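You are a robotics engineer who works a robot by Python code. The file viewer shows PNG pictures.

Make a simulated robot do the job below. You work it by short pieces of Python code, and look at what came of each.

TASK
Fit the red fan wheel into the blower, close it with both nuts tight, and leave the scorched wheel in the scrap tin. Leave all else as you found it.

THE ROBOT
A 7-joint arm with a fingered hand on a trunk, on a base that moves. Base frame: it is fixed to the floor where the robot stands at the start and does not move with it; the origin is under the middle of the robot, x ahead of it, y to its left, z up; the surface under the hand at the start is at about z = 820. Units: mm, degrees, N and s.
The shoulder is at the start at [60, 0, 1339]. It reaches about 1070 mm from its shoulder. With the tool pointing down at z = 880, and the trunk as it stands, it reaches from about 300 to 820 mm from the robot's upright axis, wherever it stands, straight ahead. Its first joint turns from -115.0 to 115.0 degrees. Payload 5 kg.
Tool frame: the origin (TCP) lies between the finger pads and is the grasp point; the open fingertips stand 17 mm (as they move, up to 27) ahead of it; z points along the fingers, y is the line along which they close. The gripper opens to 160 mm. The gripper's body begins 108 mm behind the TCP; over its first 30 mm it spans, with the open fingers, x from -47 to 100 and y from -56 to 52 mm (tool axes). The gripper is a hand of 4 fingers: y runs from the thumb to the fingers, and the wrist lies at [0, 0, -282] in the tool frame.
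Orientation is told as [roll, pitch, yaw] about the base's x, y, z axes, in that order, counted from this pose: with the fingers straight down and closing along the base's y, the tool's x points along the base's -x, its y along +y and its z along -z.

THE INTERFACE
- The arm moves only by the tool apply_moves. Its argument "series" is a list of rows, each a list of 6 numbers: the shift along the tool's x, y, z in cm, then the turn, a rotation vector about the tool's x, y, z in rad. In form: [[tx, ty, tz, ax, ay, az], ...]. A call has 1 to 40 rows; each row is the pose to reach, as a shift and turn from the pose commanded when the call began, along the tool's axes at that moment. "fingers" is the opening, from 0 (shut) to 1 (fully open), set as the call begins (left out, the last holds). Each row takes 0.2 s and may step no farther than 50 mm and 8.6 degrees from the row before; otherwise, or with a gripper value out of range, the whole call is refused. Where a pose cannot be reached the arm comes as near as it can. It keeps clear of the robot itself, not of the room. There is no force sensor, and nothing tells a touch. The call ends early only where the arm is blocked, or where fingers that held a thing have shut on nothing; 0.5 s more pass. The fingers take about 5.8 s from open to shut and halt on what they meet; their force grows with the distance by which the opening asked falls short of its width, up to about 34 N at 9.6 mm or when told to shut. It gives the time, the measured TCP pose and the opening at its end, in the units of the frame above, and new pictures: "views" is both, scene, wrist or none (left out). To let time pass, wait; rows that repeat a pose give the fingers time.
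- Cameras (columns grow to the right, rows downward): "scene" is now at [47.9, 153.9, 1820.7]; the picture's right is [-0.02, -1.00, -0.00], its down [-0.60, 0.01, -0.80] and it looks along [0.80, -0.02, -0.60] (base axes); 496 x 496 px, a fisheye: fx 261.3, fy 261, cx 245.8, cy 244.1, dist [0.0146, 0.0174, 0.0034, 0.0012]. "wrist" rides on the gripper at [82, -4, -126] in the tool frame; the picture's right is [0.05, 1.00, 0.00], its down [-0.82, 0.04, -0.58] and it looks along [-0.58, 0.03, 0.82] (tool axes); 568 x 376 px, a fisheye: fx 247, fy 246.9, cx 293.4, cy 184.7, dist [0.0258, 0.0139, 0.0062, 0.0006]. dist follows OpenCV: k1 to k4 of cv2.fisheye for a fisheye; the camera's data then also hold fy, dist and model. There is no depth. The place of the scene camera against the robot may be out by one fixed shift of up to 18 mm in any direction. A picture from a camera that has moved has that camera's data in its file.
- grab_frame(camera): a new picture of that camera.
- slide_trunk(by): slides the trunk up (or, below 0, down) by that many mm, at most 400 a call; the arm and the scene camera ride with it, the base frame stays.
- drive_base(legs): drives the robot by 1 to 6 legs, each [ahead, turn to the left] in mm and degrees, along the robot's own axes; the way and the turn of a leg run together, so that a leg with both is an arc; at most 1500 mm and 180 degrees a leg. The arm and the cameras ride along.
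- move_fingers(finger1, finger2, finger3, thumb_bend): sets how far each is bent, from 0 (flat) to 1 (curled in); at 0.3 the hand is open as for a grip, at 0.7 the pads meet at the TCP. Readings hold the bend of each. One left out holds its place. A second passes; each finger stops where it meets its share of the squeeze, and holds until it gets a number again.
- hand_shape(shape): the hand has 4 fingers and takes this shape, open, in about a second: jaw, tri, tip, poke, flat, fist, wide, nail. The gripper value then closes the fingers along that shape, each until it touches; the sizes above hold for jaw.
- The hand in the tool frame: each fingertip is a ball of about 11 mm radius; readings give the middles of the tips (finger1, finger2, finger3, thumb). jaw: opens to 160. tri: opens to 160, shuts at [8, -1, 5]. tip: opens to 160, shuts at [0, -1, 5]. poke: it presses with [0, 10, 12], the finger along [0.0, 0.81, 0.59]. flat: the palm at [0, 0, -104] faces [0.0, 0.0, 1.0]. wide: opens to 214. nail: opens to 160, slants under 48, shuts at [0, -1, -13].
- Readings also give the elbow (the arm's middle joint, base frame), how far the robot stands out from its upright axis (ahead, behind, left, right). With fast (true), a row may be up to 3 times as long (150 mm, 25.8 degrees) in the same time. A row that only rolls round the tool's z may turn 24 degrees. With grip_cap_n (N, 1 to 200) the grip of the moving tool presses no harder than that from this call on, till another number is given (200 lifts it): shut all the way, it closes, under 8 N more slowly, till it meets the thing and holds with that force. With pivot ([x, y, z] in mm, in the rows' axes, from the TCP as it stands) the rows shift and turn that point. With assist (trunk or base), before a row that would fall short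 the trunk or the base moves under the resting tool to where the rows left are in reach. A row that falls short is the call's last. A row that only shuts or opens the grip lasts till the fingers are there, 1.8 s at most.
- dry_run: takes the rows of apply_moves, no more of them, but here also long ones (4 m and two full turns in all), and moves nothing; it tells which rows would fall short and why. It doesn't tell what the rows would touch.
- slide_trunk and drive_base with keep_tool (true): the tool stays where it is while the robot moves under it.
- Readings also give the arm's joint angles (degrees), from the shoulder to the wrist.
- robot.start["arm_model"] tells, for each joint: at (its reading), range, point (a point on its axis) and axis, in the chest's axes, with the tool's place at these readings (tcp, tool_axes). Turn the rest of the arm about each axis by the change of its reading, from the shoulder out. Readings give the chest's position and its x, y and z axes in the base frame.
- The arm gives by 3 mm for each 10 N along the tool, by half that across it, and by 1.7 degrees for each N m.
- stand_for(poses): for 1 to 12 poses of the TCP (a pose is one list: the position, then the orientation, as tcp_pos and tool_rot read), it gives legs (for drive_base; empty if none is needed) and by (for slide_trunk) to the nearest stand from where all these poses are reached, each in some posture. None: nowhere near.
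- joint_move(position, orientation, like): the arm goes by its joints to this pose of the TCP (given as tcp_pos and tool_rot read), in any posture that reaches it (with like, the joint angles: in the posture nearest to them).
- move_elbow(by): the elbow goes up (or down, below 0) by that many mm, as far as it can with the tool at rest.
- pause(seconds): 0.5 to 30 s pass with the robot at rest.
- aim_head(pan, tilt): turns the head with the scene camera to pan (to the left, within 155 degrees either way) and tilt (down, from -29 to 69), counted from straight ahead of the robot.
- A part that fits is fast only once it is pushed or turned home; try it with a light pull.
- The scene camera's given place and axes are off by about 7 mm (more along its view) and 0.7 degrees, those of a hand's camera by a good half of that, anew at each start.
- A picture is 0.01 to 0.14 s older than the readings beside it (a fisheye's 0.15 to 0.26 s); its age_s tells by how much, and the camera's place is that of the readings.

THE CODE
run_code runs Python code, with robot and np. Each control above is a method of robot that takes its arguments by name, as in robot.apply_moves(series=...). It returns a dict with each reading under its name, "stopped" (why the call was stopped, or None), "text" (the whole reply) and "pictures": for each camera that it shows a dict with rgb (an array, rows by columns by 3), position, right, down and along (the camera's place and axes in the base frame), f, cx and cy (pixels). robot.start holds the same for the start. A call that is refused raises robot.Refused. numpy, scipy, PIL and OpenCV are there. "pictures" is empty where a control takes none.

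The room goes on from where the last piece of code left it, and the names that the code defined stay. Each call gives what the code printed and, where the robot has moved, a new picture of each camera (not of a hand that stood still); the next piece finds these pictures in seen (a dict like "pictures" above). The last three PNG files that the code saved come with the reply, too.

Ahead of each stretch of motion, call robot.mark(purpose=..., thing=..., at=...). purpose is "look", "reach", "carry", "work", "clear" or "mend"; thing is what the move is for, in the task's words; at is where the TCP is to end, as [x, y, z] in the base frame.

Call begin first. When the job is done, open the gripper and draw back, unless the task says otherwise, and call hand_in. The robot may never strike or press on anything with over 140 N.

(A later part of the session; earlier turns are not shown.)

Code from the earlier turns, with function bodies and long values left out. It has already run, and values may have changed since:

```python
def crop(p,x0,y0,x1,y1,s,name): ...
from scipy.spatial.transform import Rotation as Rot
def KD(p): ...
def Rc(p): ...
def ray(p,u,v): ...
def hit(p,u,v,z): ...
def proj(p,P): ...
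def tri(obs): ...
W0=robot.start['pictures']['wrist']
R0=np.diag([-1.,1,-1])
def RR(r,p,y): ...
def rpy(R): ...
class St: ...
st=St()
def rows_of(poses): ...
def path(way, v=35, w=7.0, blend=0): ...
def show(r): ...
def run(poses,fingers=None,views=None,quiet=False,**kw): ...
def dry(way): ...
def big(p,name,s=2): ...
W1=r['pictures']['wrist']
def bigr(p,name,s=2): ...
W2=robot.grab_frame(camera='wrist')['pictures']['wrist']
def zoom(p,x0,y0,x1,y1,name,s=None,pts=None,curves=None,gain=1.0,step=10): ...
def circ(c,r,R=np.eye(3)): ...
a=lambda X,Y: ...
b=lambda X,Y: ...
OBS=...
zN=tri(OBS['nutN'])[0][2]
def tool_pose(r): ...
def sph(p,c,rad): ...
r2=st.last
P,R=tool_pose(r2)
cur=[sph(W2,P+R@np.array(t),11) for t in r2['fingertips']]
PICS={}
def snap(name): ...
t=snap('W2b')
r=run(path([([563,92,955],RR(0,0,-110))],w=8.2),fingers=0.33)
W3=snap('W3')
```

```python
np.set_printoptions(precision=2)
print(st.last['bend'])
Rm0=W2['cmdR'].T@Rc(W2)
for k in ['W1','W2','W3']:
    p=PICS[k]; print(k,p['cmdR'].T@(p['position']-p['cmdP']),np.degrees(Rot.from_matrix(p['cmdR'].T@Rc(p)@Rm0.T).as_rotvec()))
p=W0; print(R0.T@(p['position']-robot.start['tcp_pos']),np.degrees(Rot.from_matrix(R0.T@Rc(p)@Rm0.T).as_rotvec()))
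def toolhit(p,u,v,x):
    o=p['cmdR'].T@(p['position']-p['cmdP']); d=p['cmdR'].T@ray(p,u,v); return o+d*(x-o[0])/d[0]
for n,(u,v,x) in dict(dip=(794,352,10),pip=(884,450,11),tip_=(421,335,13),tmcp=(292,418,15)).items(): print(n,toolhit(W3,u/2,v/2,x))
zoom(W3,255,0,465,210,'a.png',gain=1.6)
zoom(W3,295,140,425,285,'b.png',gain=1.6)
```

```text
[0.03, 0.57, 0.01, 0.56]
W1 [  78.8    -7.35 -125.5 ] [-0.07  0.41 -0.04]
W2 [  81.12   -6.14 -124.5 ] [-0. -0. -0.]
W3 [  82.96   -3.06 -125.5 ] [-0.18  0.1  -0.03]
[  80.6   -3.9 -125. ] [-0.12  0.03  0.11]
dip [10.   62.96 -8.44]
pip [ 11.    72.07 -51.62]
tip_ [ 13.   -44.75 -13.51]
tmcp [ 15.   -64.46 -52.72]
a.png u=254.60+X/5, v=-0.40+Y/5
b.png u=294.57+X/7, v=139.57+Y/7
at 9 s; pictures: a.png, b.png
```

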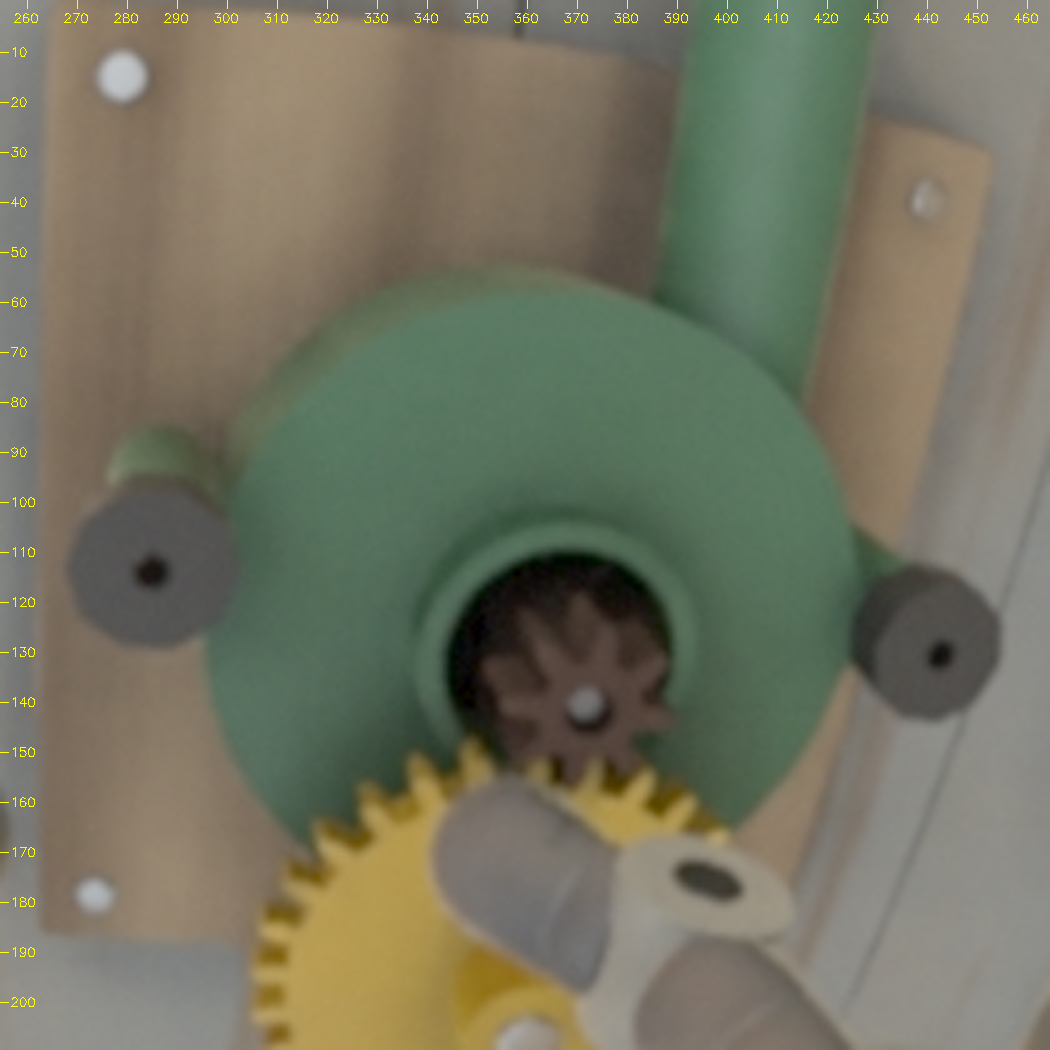

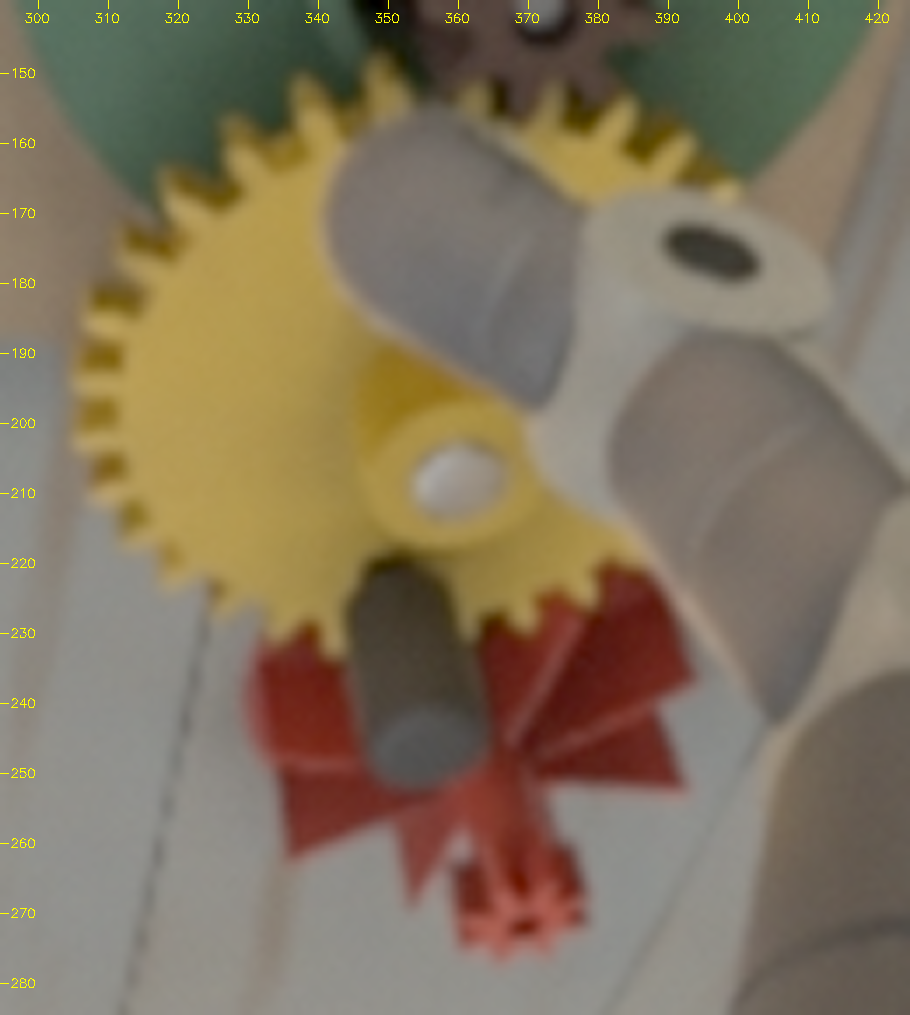

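```python
from scipy.optimize import least_squares
OB=[]
def add(pic,u0,v0,s,**pts):
    for k,(X,Y) in pts.items(): OB.append((pic,k,u0+X/s,v0+Y/s))
add('W1',384.58,19.58,6,s1=(348,160),nutN=(912,421),pin=(785,768),hub=(613,752),c1=(295,72),s4=(137,876))
add('W1',274.55,84.55,10,red=(591,781))
add('W2',224.6,24.6,5,s1=(188,124),nutN=(736,278),pin=(615,652),hub=(299,657),c1=(128,60),s2=(988,231),s3=(818,800),nutF=(598,895),crank=(103,694),c3=(853,836))
add('W3',254.6,-.4,5,s2=(122,76),s3=(926,200),s1=(95,895),nutN=(152,571),nutF=(940,654),pin=(588,710),c1=(41,933),c3=(991,153))
add('W3',294.57,139.57,7,hub=(459,480),crank=(426,747),red=(522,921))
MP0=np.array([81.5,-4.6,-125.5]); MR0=Rm0.copy()
def BA(use='cmd',sp=0.7,sr=0.2,verbose=True,spx=0.4):
    global MP,MR,LM,CAL
    pics=sorted({o[0] for o in OB}); names=sorted({o[1] for o in OB if sum(q[1]==o[1] for q in OB)>1})
    obs=[o for o in OB if o[1] in names]
    X0=[tri([(PICS[o[0]],o[2],o[3]) for o in obs if o[1]==n])[0] for n in names]
    def cams(x):
        mp=MP0+x[:3]; mr=Rot.from_rotvec(np.radians(x[3:6])).as_matrix()@MR0; C={}
        for i,k in enumerate(pics):
            p=PICS[k]; e=x[6+6*i:12+6*i]
            if use=='cmd': P,R=p['cmdP'],p['cmdR']
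            else: R=Rc(p)@MR0.T; P=p['position']-R@MP0
            R=Rot.from_rotvec(np.radians(e[3:])).as_matrix()@R; P=P+e[:3]
            c=dict(p); M=R@mr; c.update(position=P+R@mp,right=M[:,0],down=M[:,1],along=M[:,2],P=P,R=R); C[k]=c
        return mp,mr,C
    n0=6+6*len(pics)
    def res(x):
        mp,mr,C=cams(x); X=dict(zip(names,x[n0:].reshape(-1,3)))
        r=[(proj(C[o[0]],X[o[1]])-o[2:])/spx for o in obs]
        return np.r_[np.ravel(r),x[:3]/2.5,x[3:6]/.35,x[6:n0]/np.tile([sp]*3+[sr]*3,len(pics))]
    s=least_squares(res,np.r_[np.zeros(n0),np.ravel(X0)],loss='soft_l1',f_scale=2)
    MP,MR,CAL=cams(s.x); LM=dict(zip(names,s.x[n0:].reshape(-1,3)))
    sd=np.sqrt(np.diag(np.linalg.inv(s.jac.T@s.jac)))
    if verbose:
        print(use,'cost',s.cost,'mount',MP,s.x[3:6],'sd',sd[:6])
        for i,k in enumerate(pics): print(' ',k,s.x[6+6*i:12+6*i])
        for i,n in enumerate(names): print(' ',n,LM[n],sd[n0+3*i:n0+3*i+3])
        rr=s.fun[:2*len(obs)].reshape(-1,2)*spx
        print('rms',np.sqrt((rr**2).mean()),[(o[0],o[1],e.round(1).tolist()) for o,e in zip(obs,rr) if np.abs(e).max()>.8])
BA('rep');BA('cmd')
```

```text
rep cost 7.902849149250304 mount [  80.25   -9.54 -125.42] [ 0.57 -0.17 -0.39] sd [1.21 1.28 2.5  0.22 0.2  0.29]
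  W1 [-0.52  0.14 -0.27 -0.    0.14  0.05]
  W2 [ 0.7  -0.29  0.6  -0.07 -0.16 -0.02]
  W3 [-0.14  0.15 -0.29  0.01  0.03  0.13]
  c1 [489.11   3.55 819.31] [1.25 1.11 3.15]
  c3 [747.38 143.15 823.14] [2.23 1.3  4.26]
  crank [587.81 -15.72 929.43] [0.9  0.99 2.93]
  hub [599.13  15.31 911.76] [0.8  0.8  2.87]
  nutF [693.75  60.51 884.87] [1.18 1.   3.25]
  nutN [555.81 110.03 885.78] [0.99 0.97 3.01]
  pin [619.83  73.22 900.1 ] [0.8  0.81 2.98]
  red [ 603.9  -152.03  873.31] [1.32 1.2  3.15]
  s1 [507.44  12.4  821.95] [1.17 1.05 3.15]
  s2 [571.83 191.32 822.08] [1.28 1.45 3.63]
  s3 [732.78 133.82 818.89] [1.99 1.23 4.18]
rms 0.1113714601037222 []
cmd cost 7.909867842327239 mount [  81.54  -10.14 -125.45] [ 0.49 -0.04 -0.38] sd [1.19 1.28 2.5  0.21 0.2  0.28]
  W1 [-0.49  0.14 -0.2   0.04  0.18 -0.  ]
  W2 [ 0.6  -0.33  0.14 -0.13 -0.17 -0.  ]
  W3 [-0.09  0.19  0.06  0.01  0.    0.16]
  c1 [487.36   5.61 821.41] [1.26 1.09 3.16]
  c3 [743.47 144.28 825.74] [2.21 1.3  4.23]
  crank [585.54 -13.54 930.84] [0.9  0.98 2.93]
  hub [596.68  17.37 913.41] [0.8  0.79 2.87]
  nutF [690.5   62.26 886.76] [1.17 0.99 3.25]
  nutN [553.69 111.37 887.65] [0.98 0.96 3.01]
  pin [617.23  74.86 901.94] [0.8  0.8  2.98]
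  red [ 601.46 -149.1   874.77] [1.32 1.2  3.15]
  s1 [505.59  14.41 824.05] [1.17 1.03 3.16]
  s2 [569.51 192.08 824.67] [1.27 1.44 3.62]
  s3 [729.02 135.04 821.49] [1.97 1.24 4.16]
rms 0.11999662205184378 []
at 9 s; pictures: none, as the robot has not moved
```

```python
def model():
    c=(LM['nutN']+LM['nutF'])/2; h=LM['hub']; L=[]
    for n in('nutN','nutF'):
        L+=[circ(LM[n],14),circ(LM[n]-[0,0,16],14)]
    L+=[circ([*LM['pin'][:2],869],58),circ([*LM['pin'][:2],822],58),circ([*h[:2],896],46),circ([*h[:2],887],46),circ([*h[:2],911],12),circ(LM['pin'],16.5),circ([*LM['pin'][:2],873],21),circ([*LM['pin'][:2],873],26)]
    return L
for k,box,n in [('W1',(385,20,568,190),'a.png'),('W2',(225,45,465,235),'b.png'),('W3',(215,40,465,260),'c.png')]:
    c=CAL[k]; w=53 if k=='W3' else 160
    cur=model()+[sph(c,c['P']+c['R']@[0,w/2+11,6],11),sph(c,c['P']+c['R']@[0,-w/2-13,4],13)]
    if k!='W3': cur+=[sph(c,c['P']+c['R']@[x,w/2+11,6],11) for x in(-30,30)]
    zoom(c,*box,n,curves=cur,gain=1.6)
print(np.linalg.norm(LM['nutN']-LM['nutF']),(LM['nutN']+LM['nutF'])/2,np.linalg.norm((LM['pin']-LM['hub'])[:2]))
```

```text
a.png u=384.58+X/6, v=19.58+Y/6
b.png u=224.62+X/4, v=44.62+Y/4
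c.png u=214.62+X/4, v=39.62+Y/4
145.36421682532847 [622.09  86.82 887.21] 61.055006453019054
at 9 s; pictures: a.png, b.png, c.png
```

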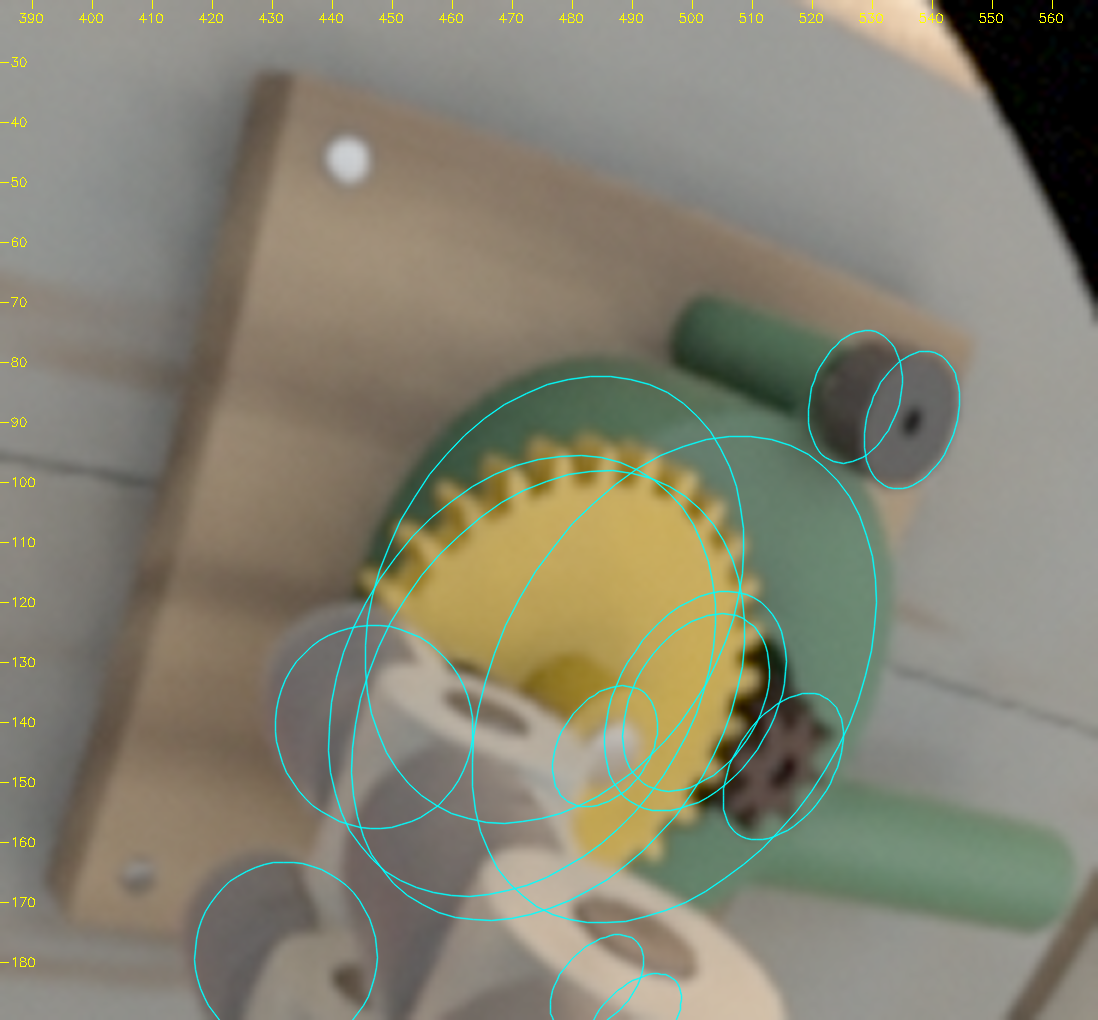

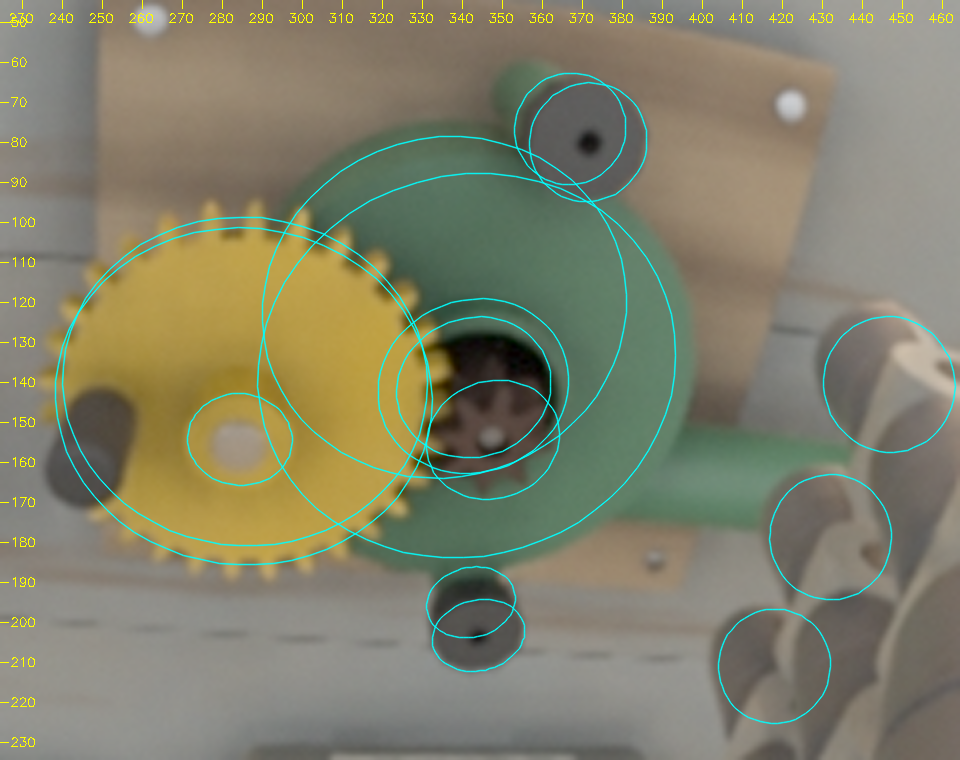

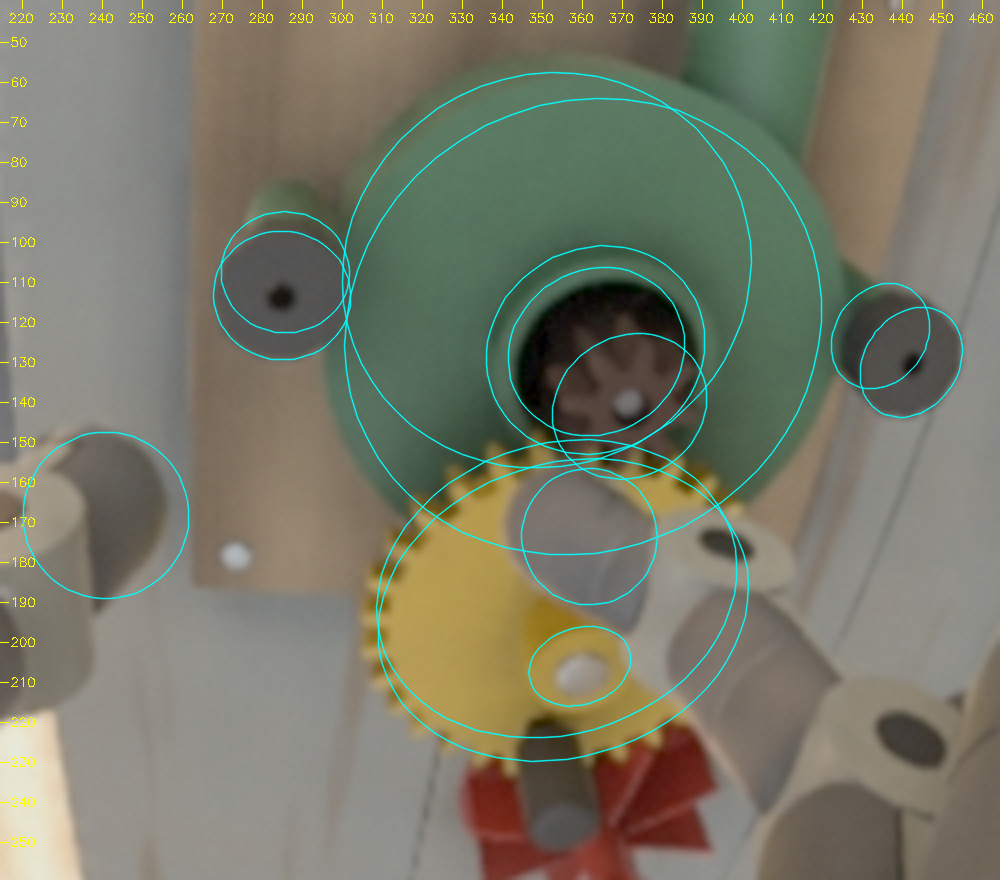

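```python
r=run(path([([555,112,915],RR(0,0,-88))],v=20),fingers=44/160)
W4=snap('W4')
zoom(W4,215,20,495,240,'a.png',gain=1.6,s=4)
```

```text
t 10.4 tcp [554.5, 113.7, 915.0] rot [-0.3, -0.1, -88.0] w 44.3 stopped None
  q [21.8, 63.2, 42.5, 106.9, -80.3, 47.3, 48.5] elbow [401.5, -106.6, 1486.3] tips [[29.9, 121.5, -12.1], [0.3, 32.3, 5.4], [-30.5, 123.9, -13.9], [0.0, -34.2, 5.4]]
a.png u=214.62+X/4, v=19.62+Y/4
at 10 s; pictures: scene, wrist, a.png
```

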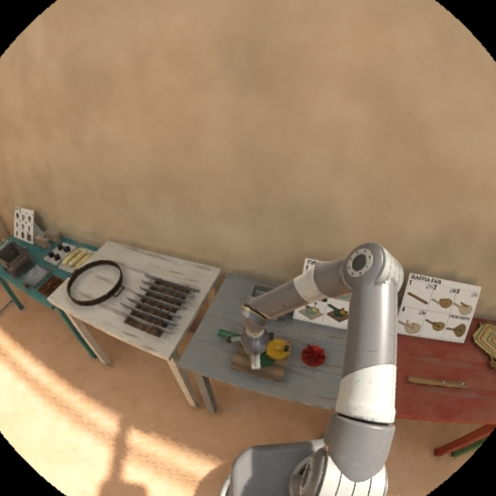

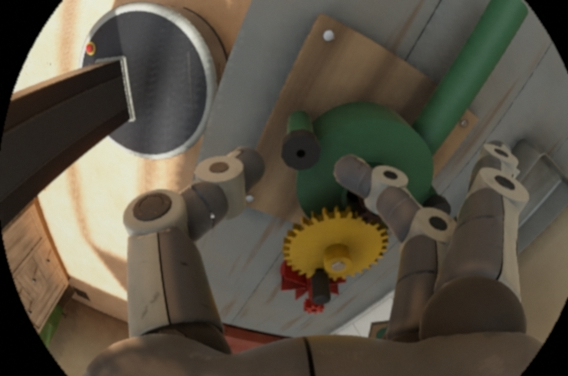

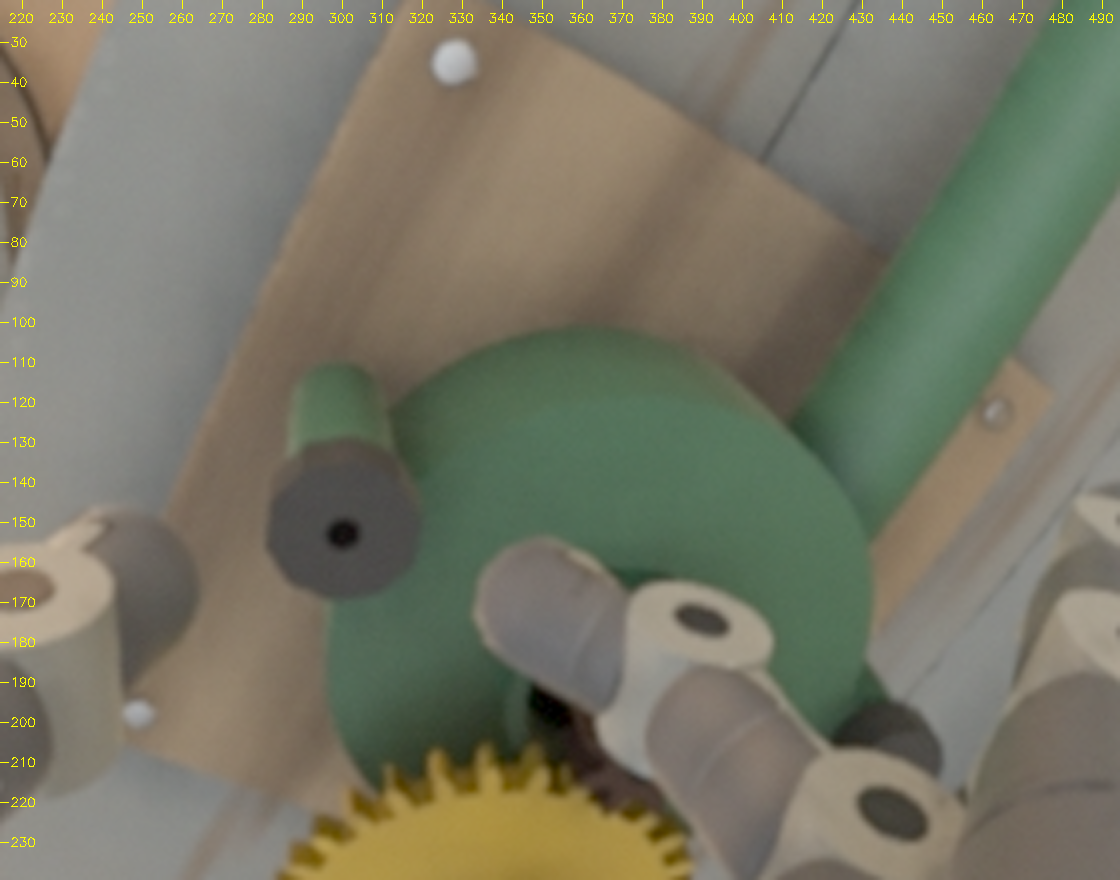

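```python
add('W4',214.62,19.62,4,s2=(454,62),s1=(138,713),s3=(995,413),nutN=(343,533))
BA('rep');BA('cmd')
def model():
    h=LM['hub']; L=[]; z=LM['nutN'][2]
    for n in('nutN','nutF'):
        L+=[circ(LM[n],13.7),circ(LM[n]-[0,0,13],13.7)]
    L+=[circ([*LM['pin'][:2],z-13],61),circ([*h[:2],z+11],50),circ([*LM['pin'][:2],z-7],20),circ([*LM['pin'][:2],z-7],25)]
    return L
c=CAL['W4']
zoom(c,235,90,455,290,'a.png',curves=model()+[sph(c,c['P']+c['R']@[0,22+11,6],11),sph(c,c['P']+c['R']@[0,-22-13,4],13)],gain=1.6)
zoom(CAL['W1'],490,55,555,115,'b.png',gain=2,curves=model())
zoom(CAL['W1'],490,55,555,115,'c.png',gain=2)
```

```text
rep cost 9.161429847841864 mount [  80.14   -9.44 -125.43] [ 0.6  -0.15 -0.42] sd [1.19 1.25 2.5  0.21 0.19 0.28]
  W1 [-0.51  0.07 -0.26 -0.01  0.13  0.07]
  W2 [ 0.65 -0.27  0.4  -0.08 -0.1   0.02]
  W3 [-0.36  0.11 -0.44  0.03  0.07  0.23]
  W4 [ 0.24  0.09  0.3  -0.03 -0.08 -0.14]
  c1 [488.95   3.4  819.16] [1.21 1.09 3.03]
  c3 [747.37 143.51 822.12] [2.1  1.16 4.09]
  crank [587.85 -15.69 929.17] [0.9  0.97 2.86]
  hub [599.07  15.37 911.52] [0.78 0.77 2.8 ]
  nutF [693.65  60.68 884.38] [1.08 0.93 3.15]
  nutN [555.55 109.93 885.71] [0.93 0.89 2.88]
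  pin [619.65  73.29 899.85] [0.75 0.75 2.89]
  red [ 604.19 -152.04  872.79] [1.3  1.15 3.05]
  s1 [507.32  12.3  821.62] [1.13 1.02 3.01]
  s2 [571.21 191.29 821.82] [1.16 1.25 3.45]
  s3 [732.98 134.18 817.39] [1.73 1.08 3.79]
rms 0.11325863998673523 []
cmd cost 10.87888258361845 mount [  81.73  -10.07 -125.46] [ 0.56 -0.04 -0.42] sd [1.17 1.26 2.5  0.21 0.19 0.28]
  W1 [-0.51 -0.08 -0.24 -0.    0.18  0.02]
  W2 [ 0.5  -0.13 -0.21 -0.11 -0.12  0.05]
  W3 [-0.31  0.34 -0.37  0.03  0.01  0.26]
  W4 [ 0.32 -0.12  0.97 -0.05 -0.05 -0.14]
  c1 [486.92   5.42 820.33] [1.21 1.08 3.04]
  c3 [743.79 145.03 823.83] [2.08 1.16 4.08]
  crank [585.58 -13.59 929.9 ] [0.9  0.96 2.87]
  hub [596.62  17.48 912.49] [0.78 0.76 2.8 ]
  nutF [690.65  62.62 885.5 ] [1.08 0.92 3.15]
  nutN [553.27 111.6  886.6 ] [0.92 0.87 2.89]
  pin [617.1   75.12 900.91] [0.75 0.74 2.9 ]
  red [ 601.81 -149.42  873.58] [1.31 1.15 3.05]
  s1 [505.29  14.33 822.61] [1.13 1.01 3.03]
  s2 [568.79 192.42 823.67] [1.16 1.24 3.45]
  s3 [729.47 135.73 819.11] [1.71 1.08 3.78]
rms 0.13336338552958882 []
a.png u=234.60+X/5, v=89.60+Y/5
b.png u=489.53+X/16, v=54.53+Y/16
c.png u=489.53+X/16, v=54.53+Y/16
at 10 s; pictures: a.png, b.png, c.png
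```

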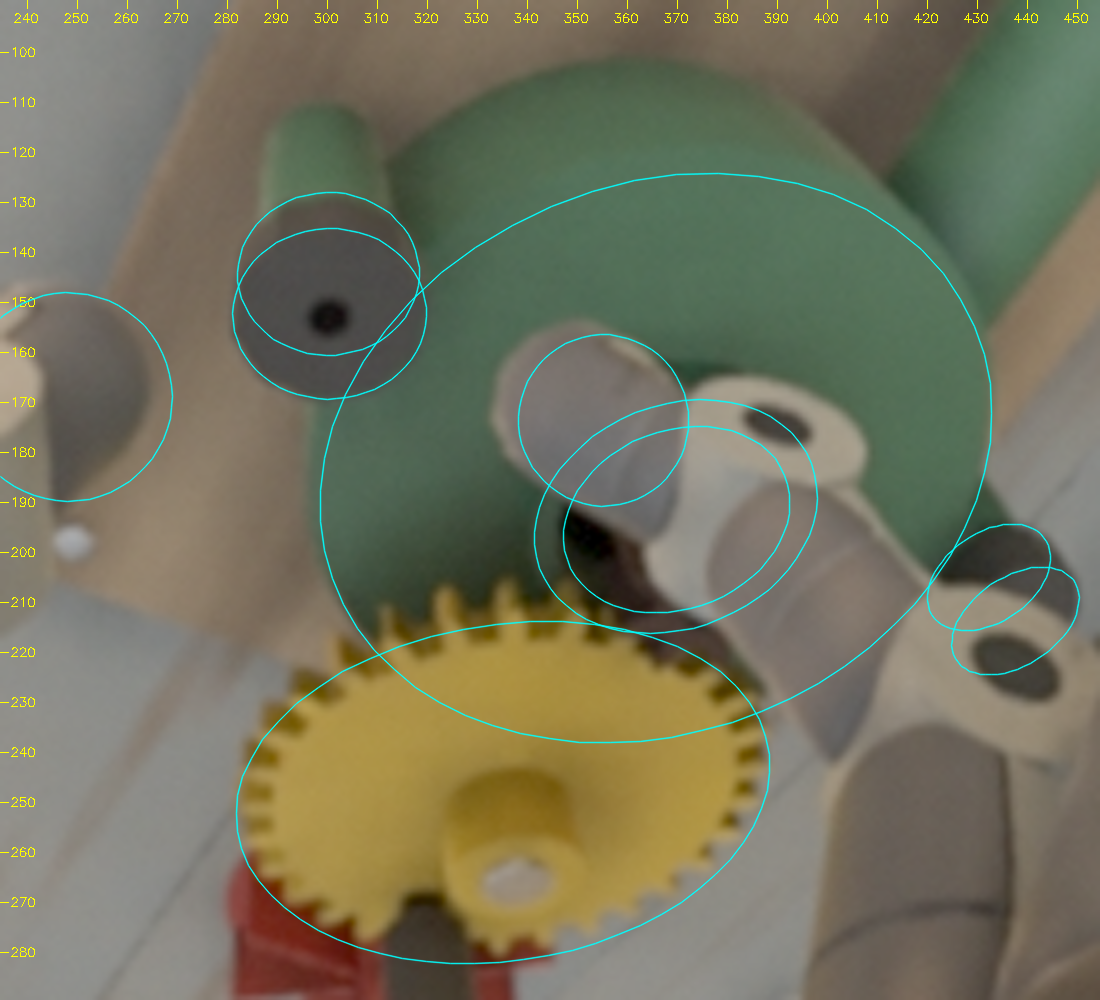

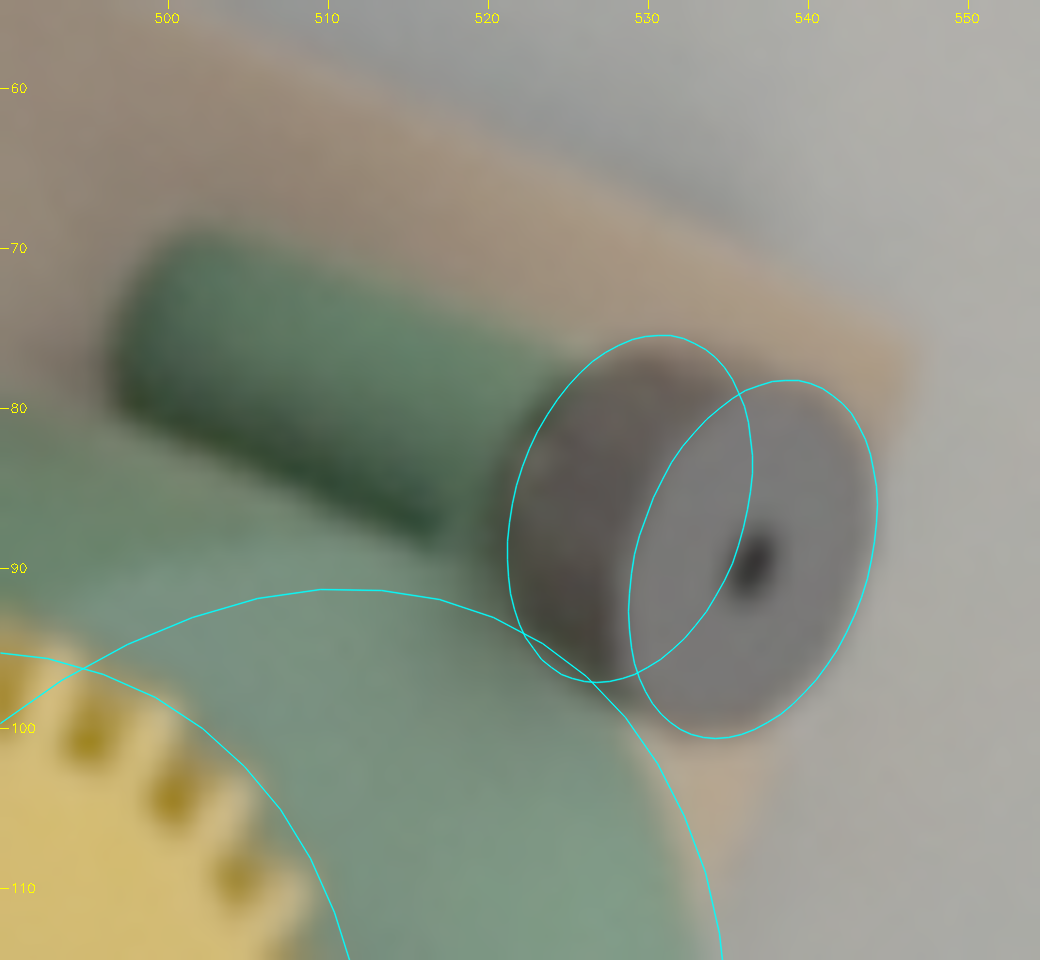

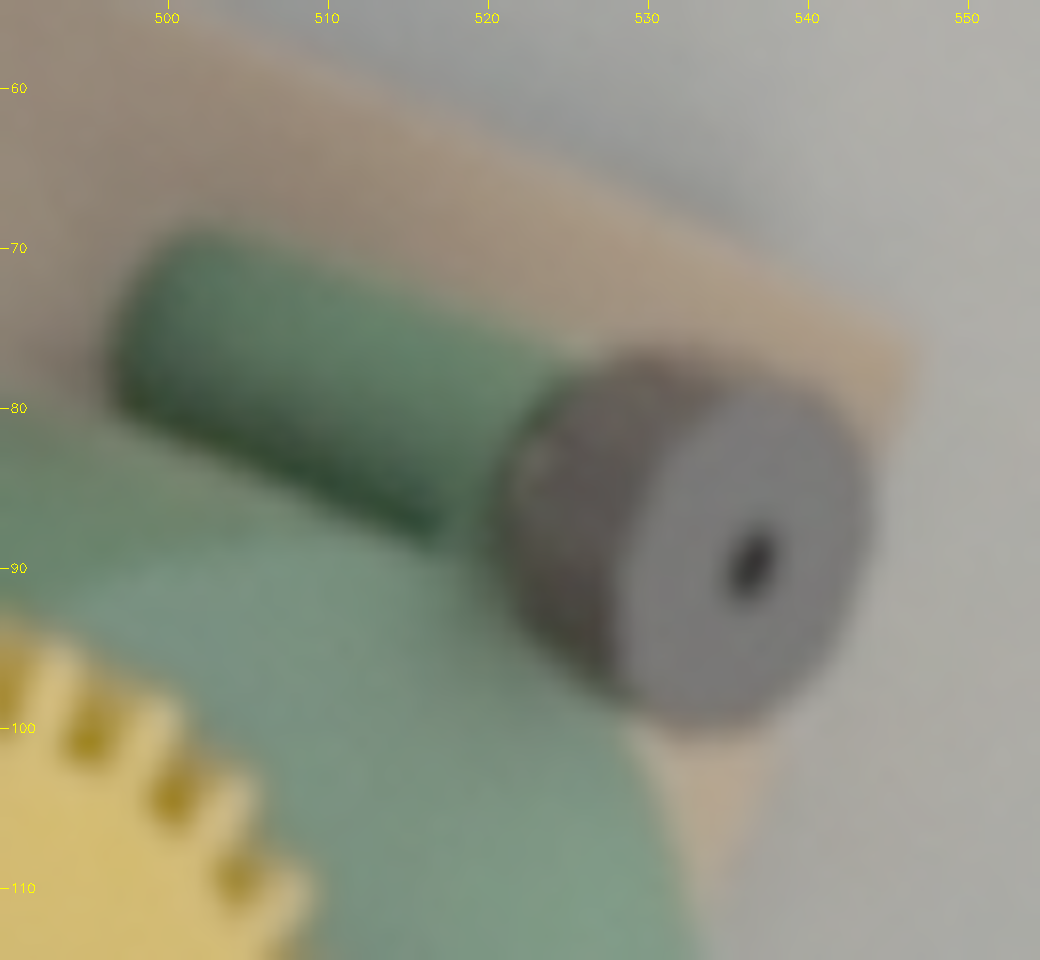

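```python
def pts(pic,u0,v0,s,L): return [(pic,u0+X/s,v0+Y/s) for X,Y in L]
def fitcirc(E,x0,fixr=None,fixz=None):
    def res(x):
        r=[np.linalg.norm(hit(CAL[k],u,v,x[2])[:2]-x[:2])-x[3] for k,u,v in E]
        if fixr: r.append((x[3]-fixr)*20)
        if fixz: r.append((x[2]-fixz)*20)
        return r
    s=least_squares(res,x0,loss='soft_l1',f_scale=.7); return s.x,np.round(s.fun,1)
E=pts('W4',234.6,89.6,5,[(960,340),(988,480),(313,450),(320,580),(700,148)])+pts('W3',254.6,-.4,5,[(203,660),(230,750),(300,840),(860,590),(800,400),(700,325),(530,290),(400,325),(290,430),(800,780)])+pts('W2',224.6,24.6,5,[(868,540),(830,400),(830,680),(700,785),(500,815)])+pts('W1',384.58,19.58,6,[(892,590),(870,490),(870,720),(740,412),(660,432)])
print(fitcirc(E,[617,75,873,61]))
def zoomc(p,x0,y0,x1,y1,name,lo,hi,**k):
    q=dict(p); q['rgb']=np.clip((p['rgb'].astype(float)-lo)/(hi-lo)*255,0,255).astype(np.uint8); zoom(q,x0,y0,x1,y1,name,**k)
x=fitcirc(E,[617,75,873,61])[0]
zoomc(CAL['W4'],255,90,455,250,'a.png',20,110,curves=[circ(x[:3],x[3])])
zoomc(CAL['W3'],255,30,465,200,'b.png',20,110,curves=[circ(x[:3],x[3])])
zoomc(CAL['W2'],270,50,420,220,'c.png',20,110,curves=[circ(x[:3],x[3])])
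```

```text
(array([618.08,  74.38, 868.65,  64.2 ]), array([-5.6,  0.7, -0.6,  0.7, -0.2,  0.5, -0.1, -0.8, -0.3,  0.6, -0.2,
        0.3,  0.5, -2. ,  1.6, -0.1,  1.5,  0.5, -1.9, -0.5, -0.8, -0.1,
        0.4,  0.2,  0.1]))
a.png u=254.60+X/5, v=89.60+Y/5
b.png u=254.60+X/5, v=29.60+Y/5
c.png u=269.58+X/6, v=49.58+Y/6
at 10 s; pictures: a.png, b.png, c.png
```

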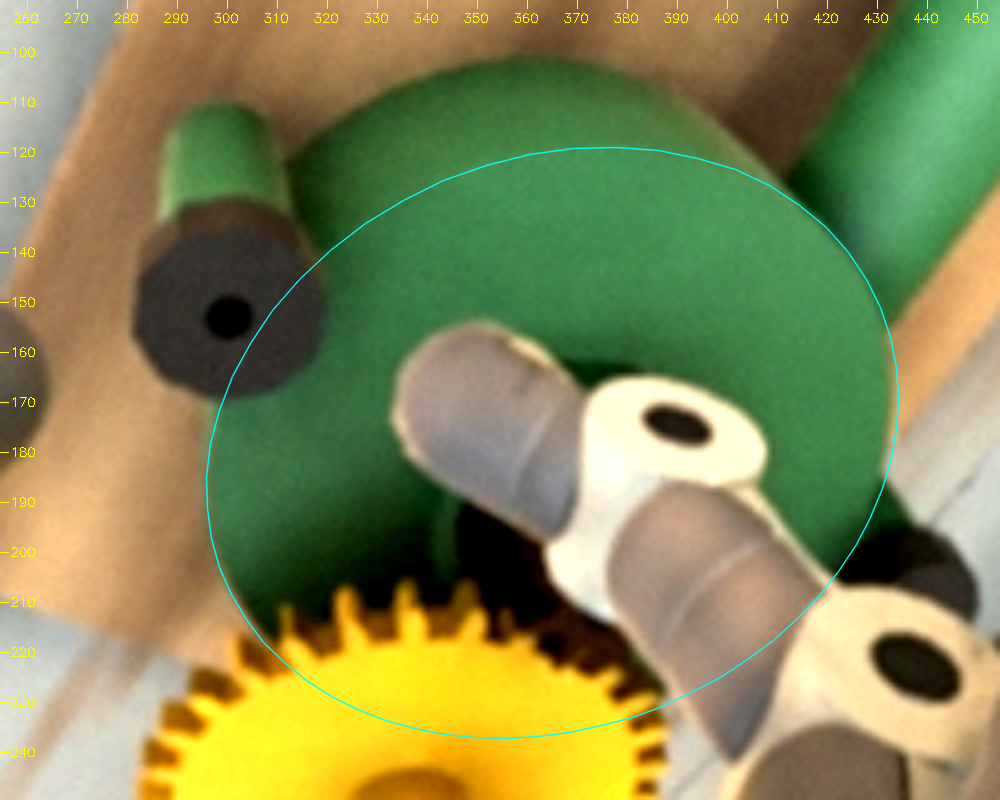

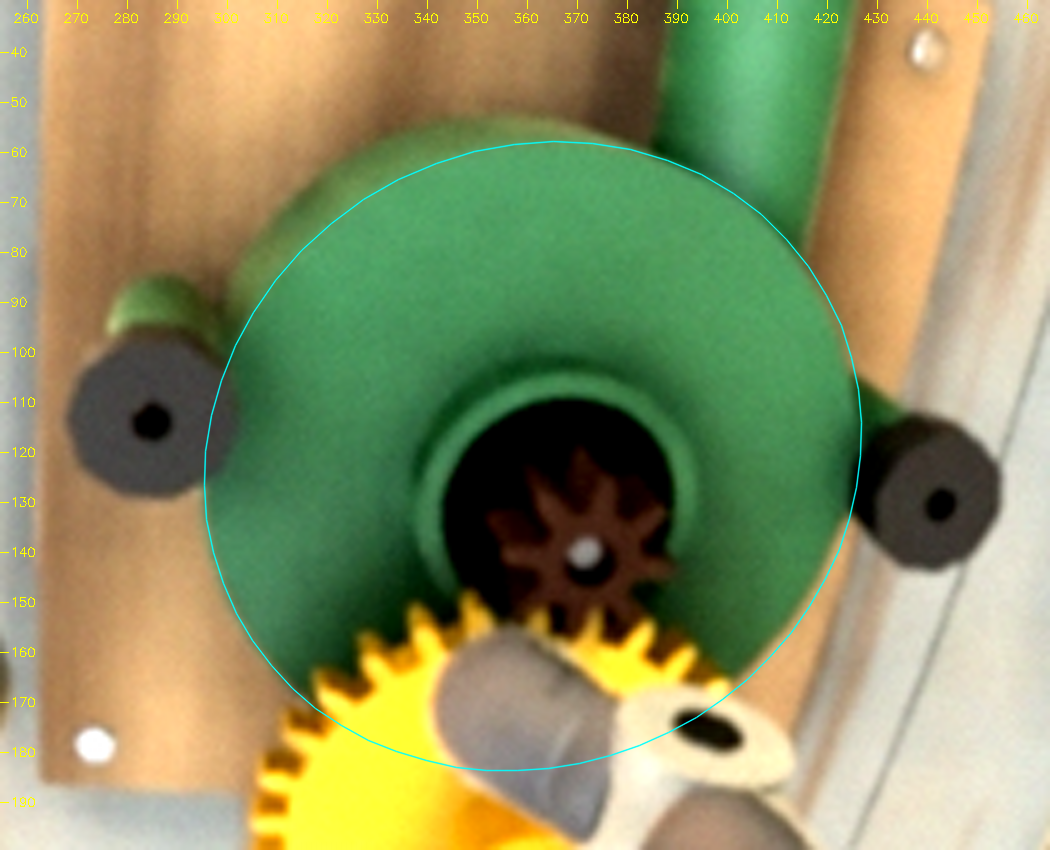

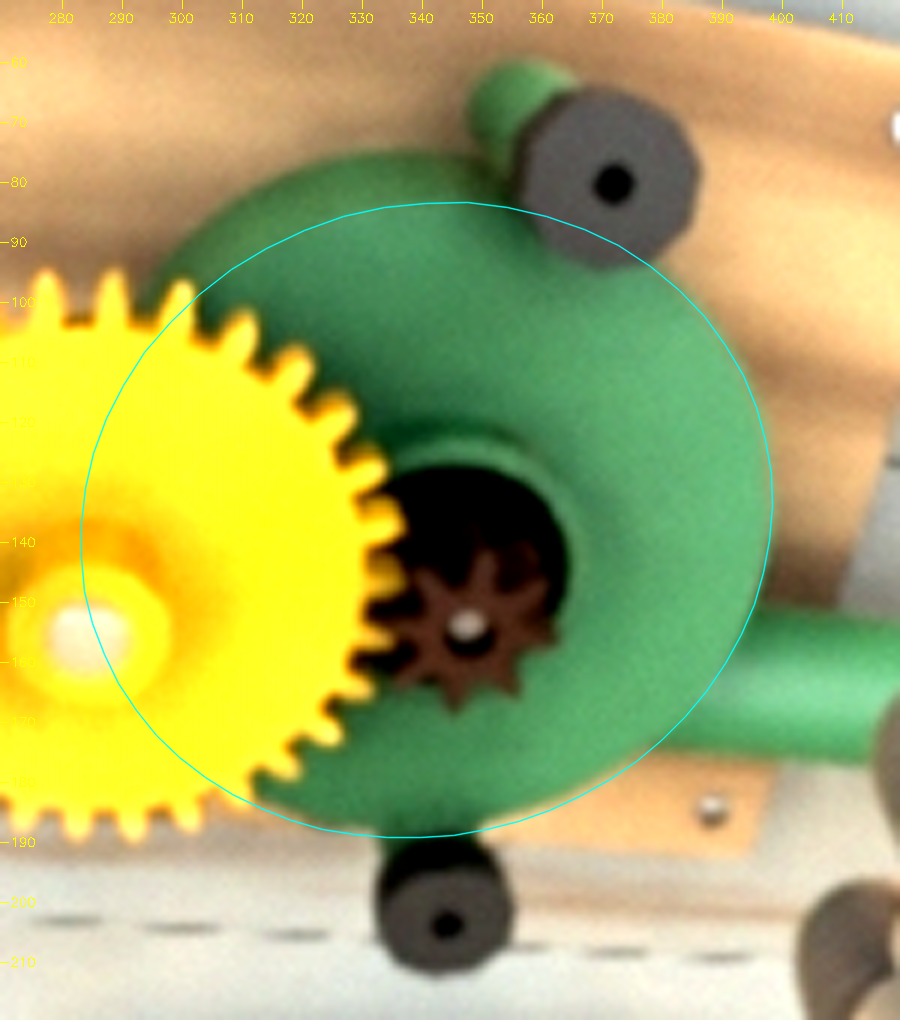

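```python
NN=np.array([554,111.3])
r=run(path([([*NN,889],RR(0,0,-88))],v=12))
W5=snap('W5')
def grip(w,cap=None,**k):
    if cap: k['grip_cap_n']=cap
    return run([(st.P,st.R)],fingers=w/160,**k)
r=grip(0,25)
W6=snap('W6')
zoom(W5,215,50,455,260,'a.png',gain=1.6,s=4)
zoom(W6,215,50,455,260,'b.png',gain=1.6,s=4)
```

```text
t 11.7 tcp [552.8, 111.8, 887.9] rot [-0.3, -0.1, -88.1] w 44.6 stopped None
  q [20.3, 65.8, 40.1, 105.7, -82.0, 45.0, 50.8] elbow [410.9, -102.2, 1470.6] tips [[30.3, 119.3, -9.9], [0.3, 32.3, 5.4], [-30.5, 123.9, -13.9], [0.0, -34.2, 5.4]]
t 13.6 tcp [552.7, 112.0, 888.1] rot [-0.3, 0.0, -88.1] w 24.7 stopped None
  q [20.3, 65.8, 40.1, 105.7, -82.0, 45.0, 50.8] elbow [410.9, -102.2, 1470.6] tips [[29.9, 113.9, -6.4], [0.3, 23.7, 6.6], [-30.3, 112.6, -5.5], [0.1, -22.2, 4.1]]
a.png u=214.62+X/4, v=49.62+Y/4
b.png u=214.62+X/4, v=49.62+Y/4
at 14 s; pictures: scene, wrist, a.png, b.png
```

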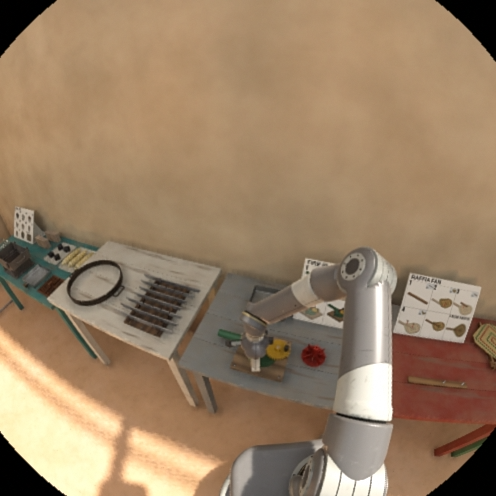

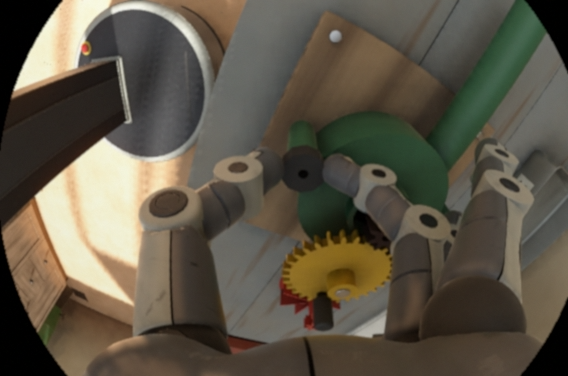

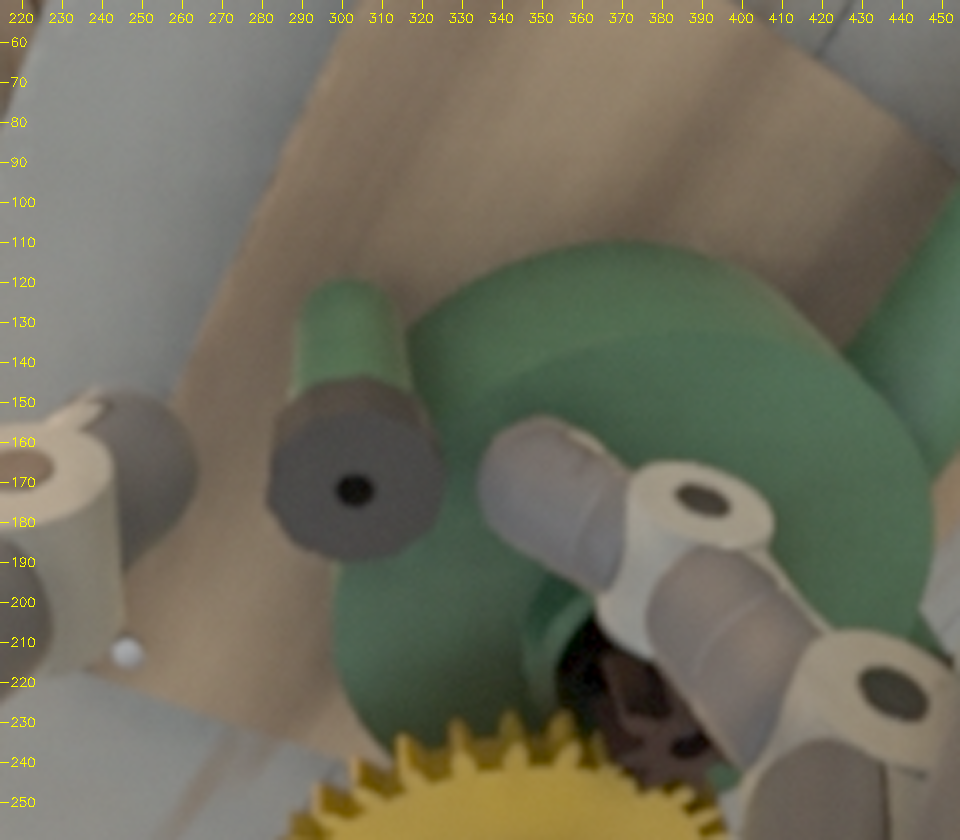

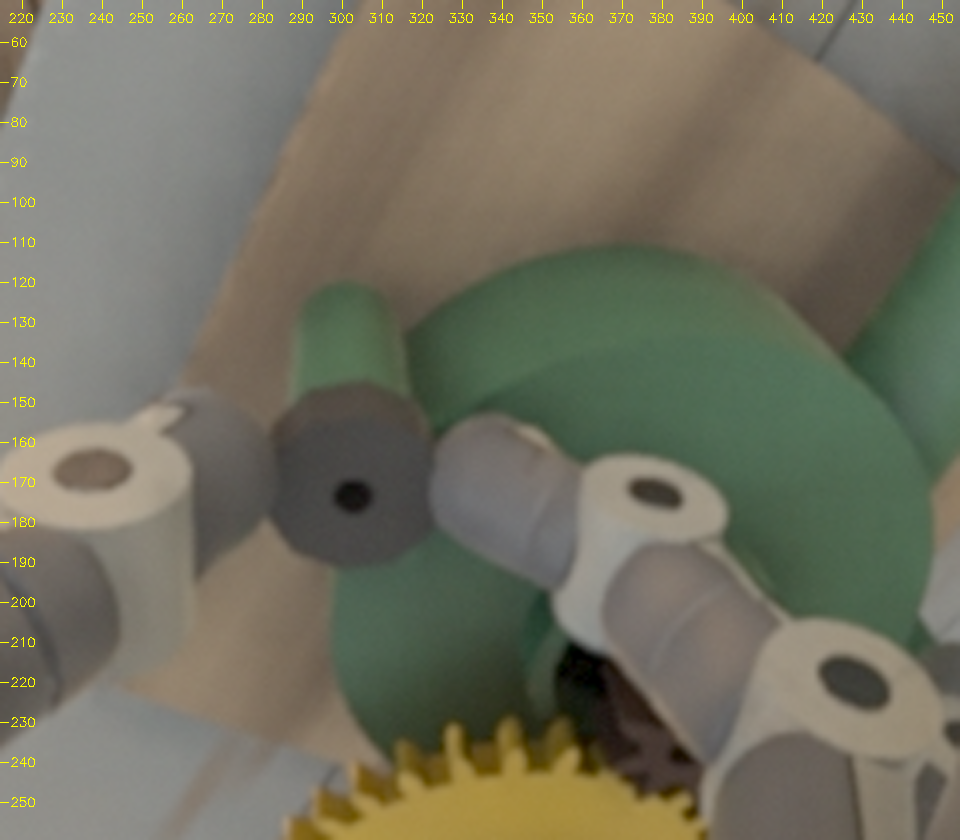

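```python
def turn(y0,y1,P1=None,w=16):
    P1=st.P if P1 is None else np.array(P1,float)
    n=int(np.ceil(abs(y1-y0)/w+1)); sp=np.ones(n)
    if n>=3: sp[0]=sp[-1]=.5
    ts=np.cumsum(sp)/sp.sum()
    return [(st.P+(P1-st.P)*t,RR(0,0,y0+(y1-y0)*t)) for t in ts]
robot.mark(purpose='work',thing='near nut (unscrew)',at=[*NN,889])
r=run(turn(-88,2,w=12))
W7=snap('W7')
zoom(W7,215,50,455,260,'a.png',gain=1.6,s=4)
```

```text
t 15.8 tcp [551.9, 107.6, 889.6] rot [-0.1, 0.3, 1.9] w 24.2 stopped None
  q [22.3, 67.0, 42.3, 106.0, -85.2, 47.3, -38.9] elbow [410.0, -115.3, 1463.8] tips [[30.8, 93.9, 3.7], [0.3, 22.4, 5.1], [-29.7, 95.3, 3.6], [0.1, -22.2, 4.1]]
a.png u=214.62+X/4, v=49.62+Y/4
at 16 s; pictures: scene, wrist, a.png
```

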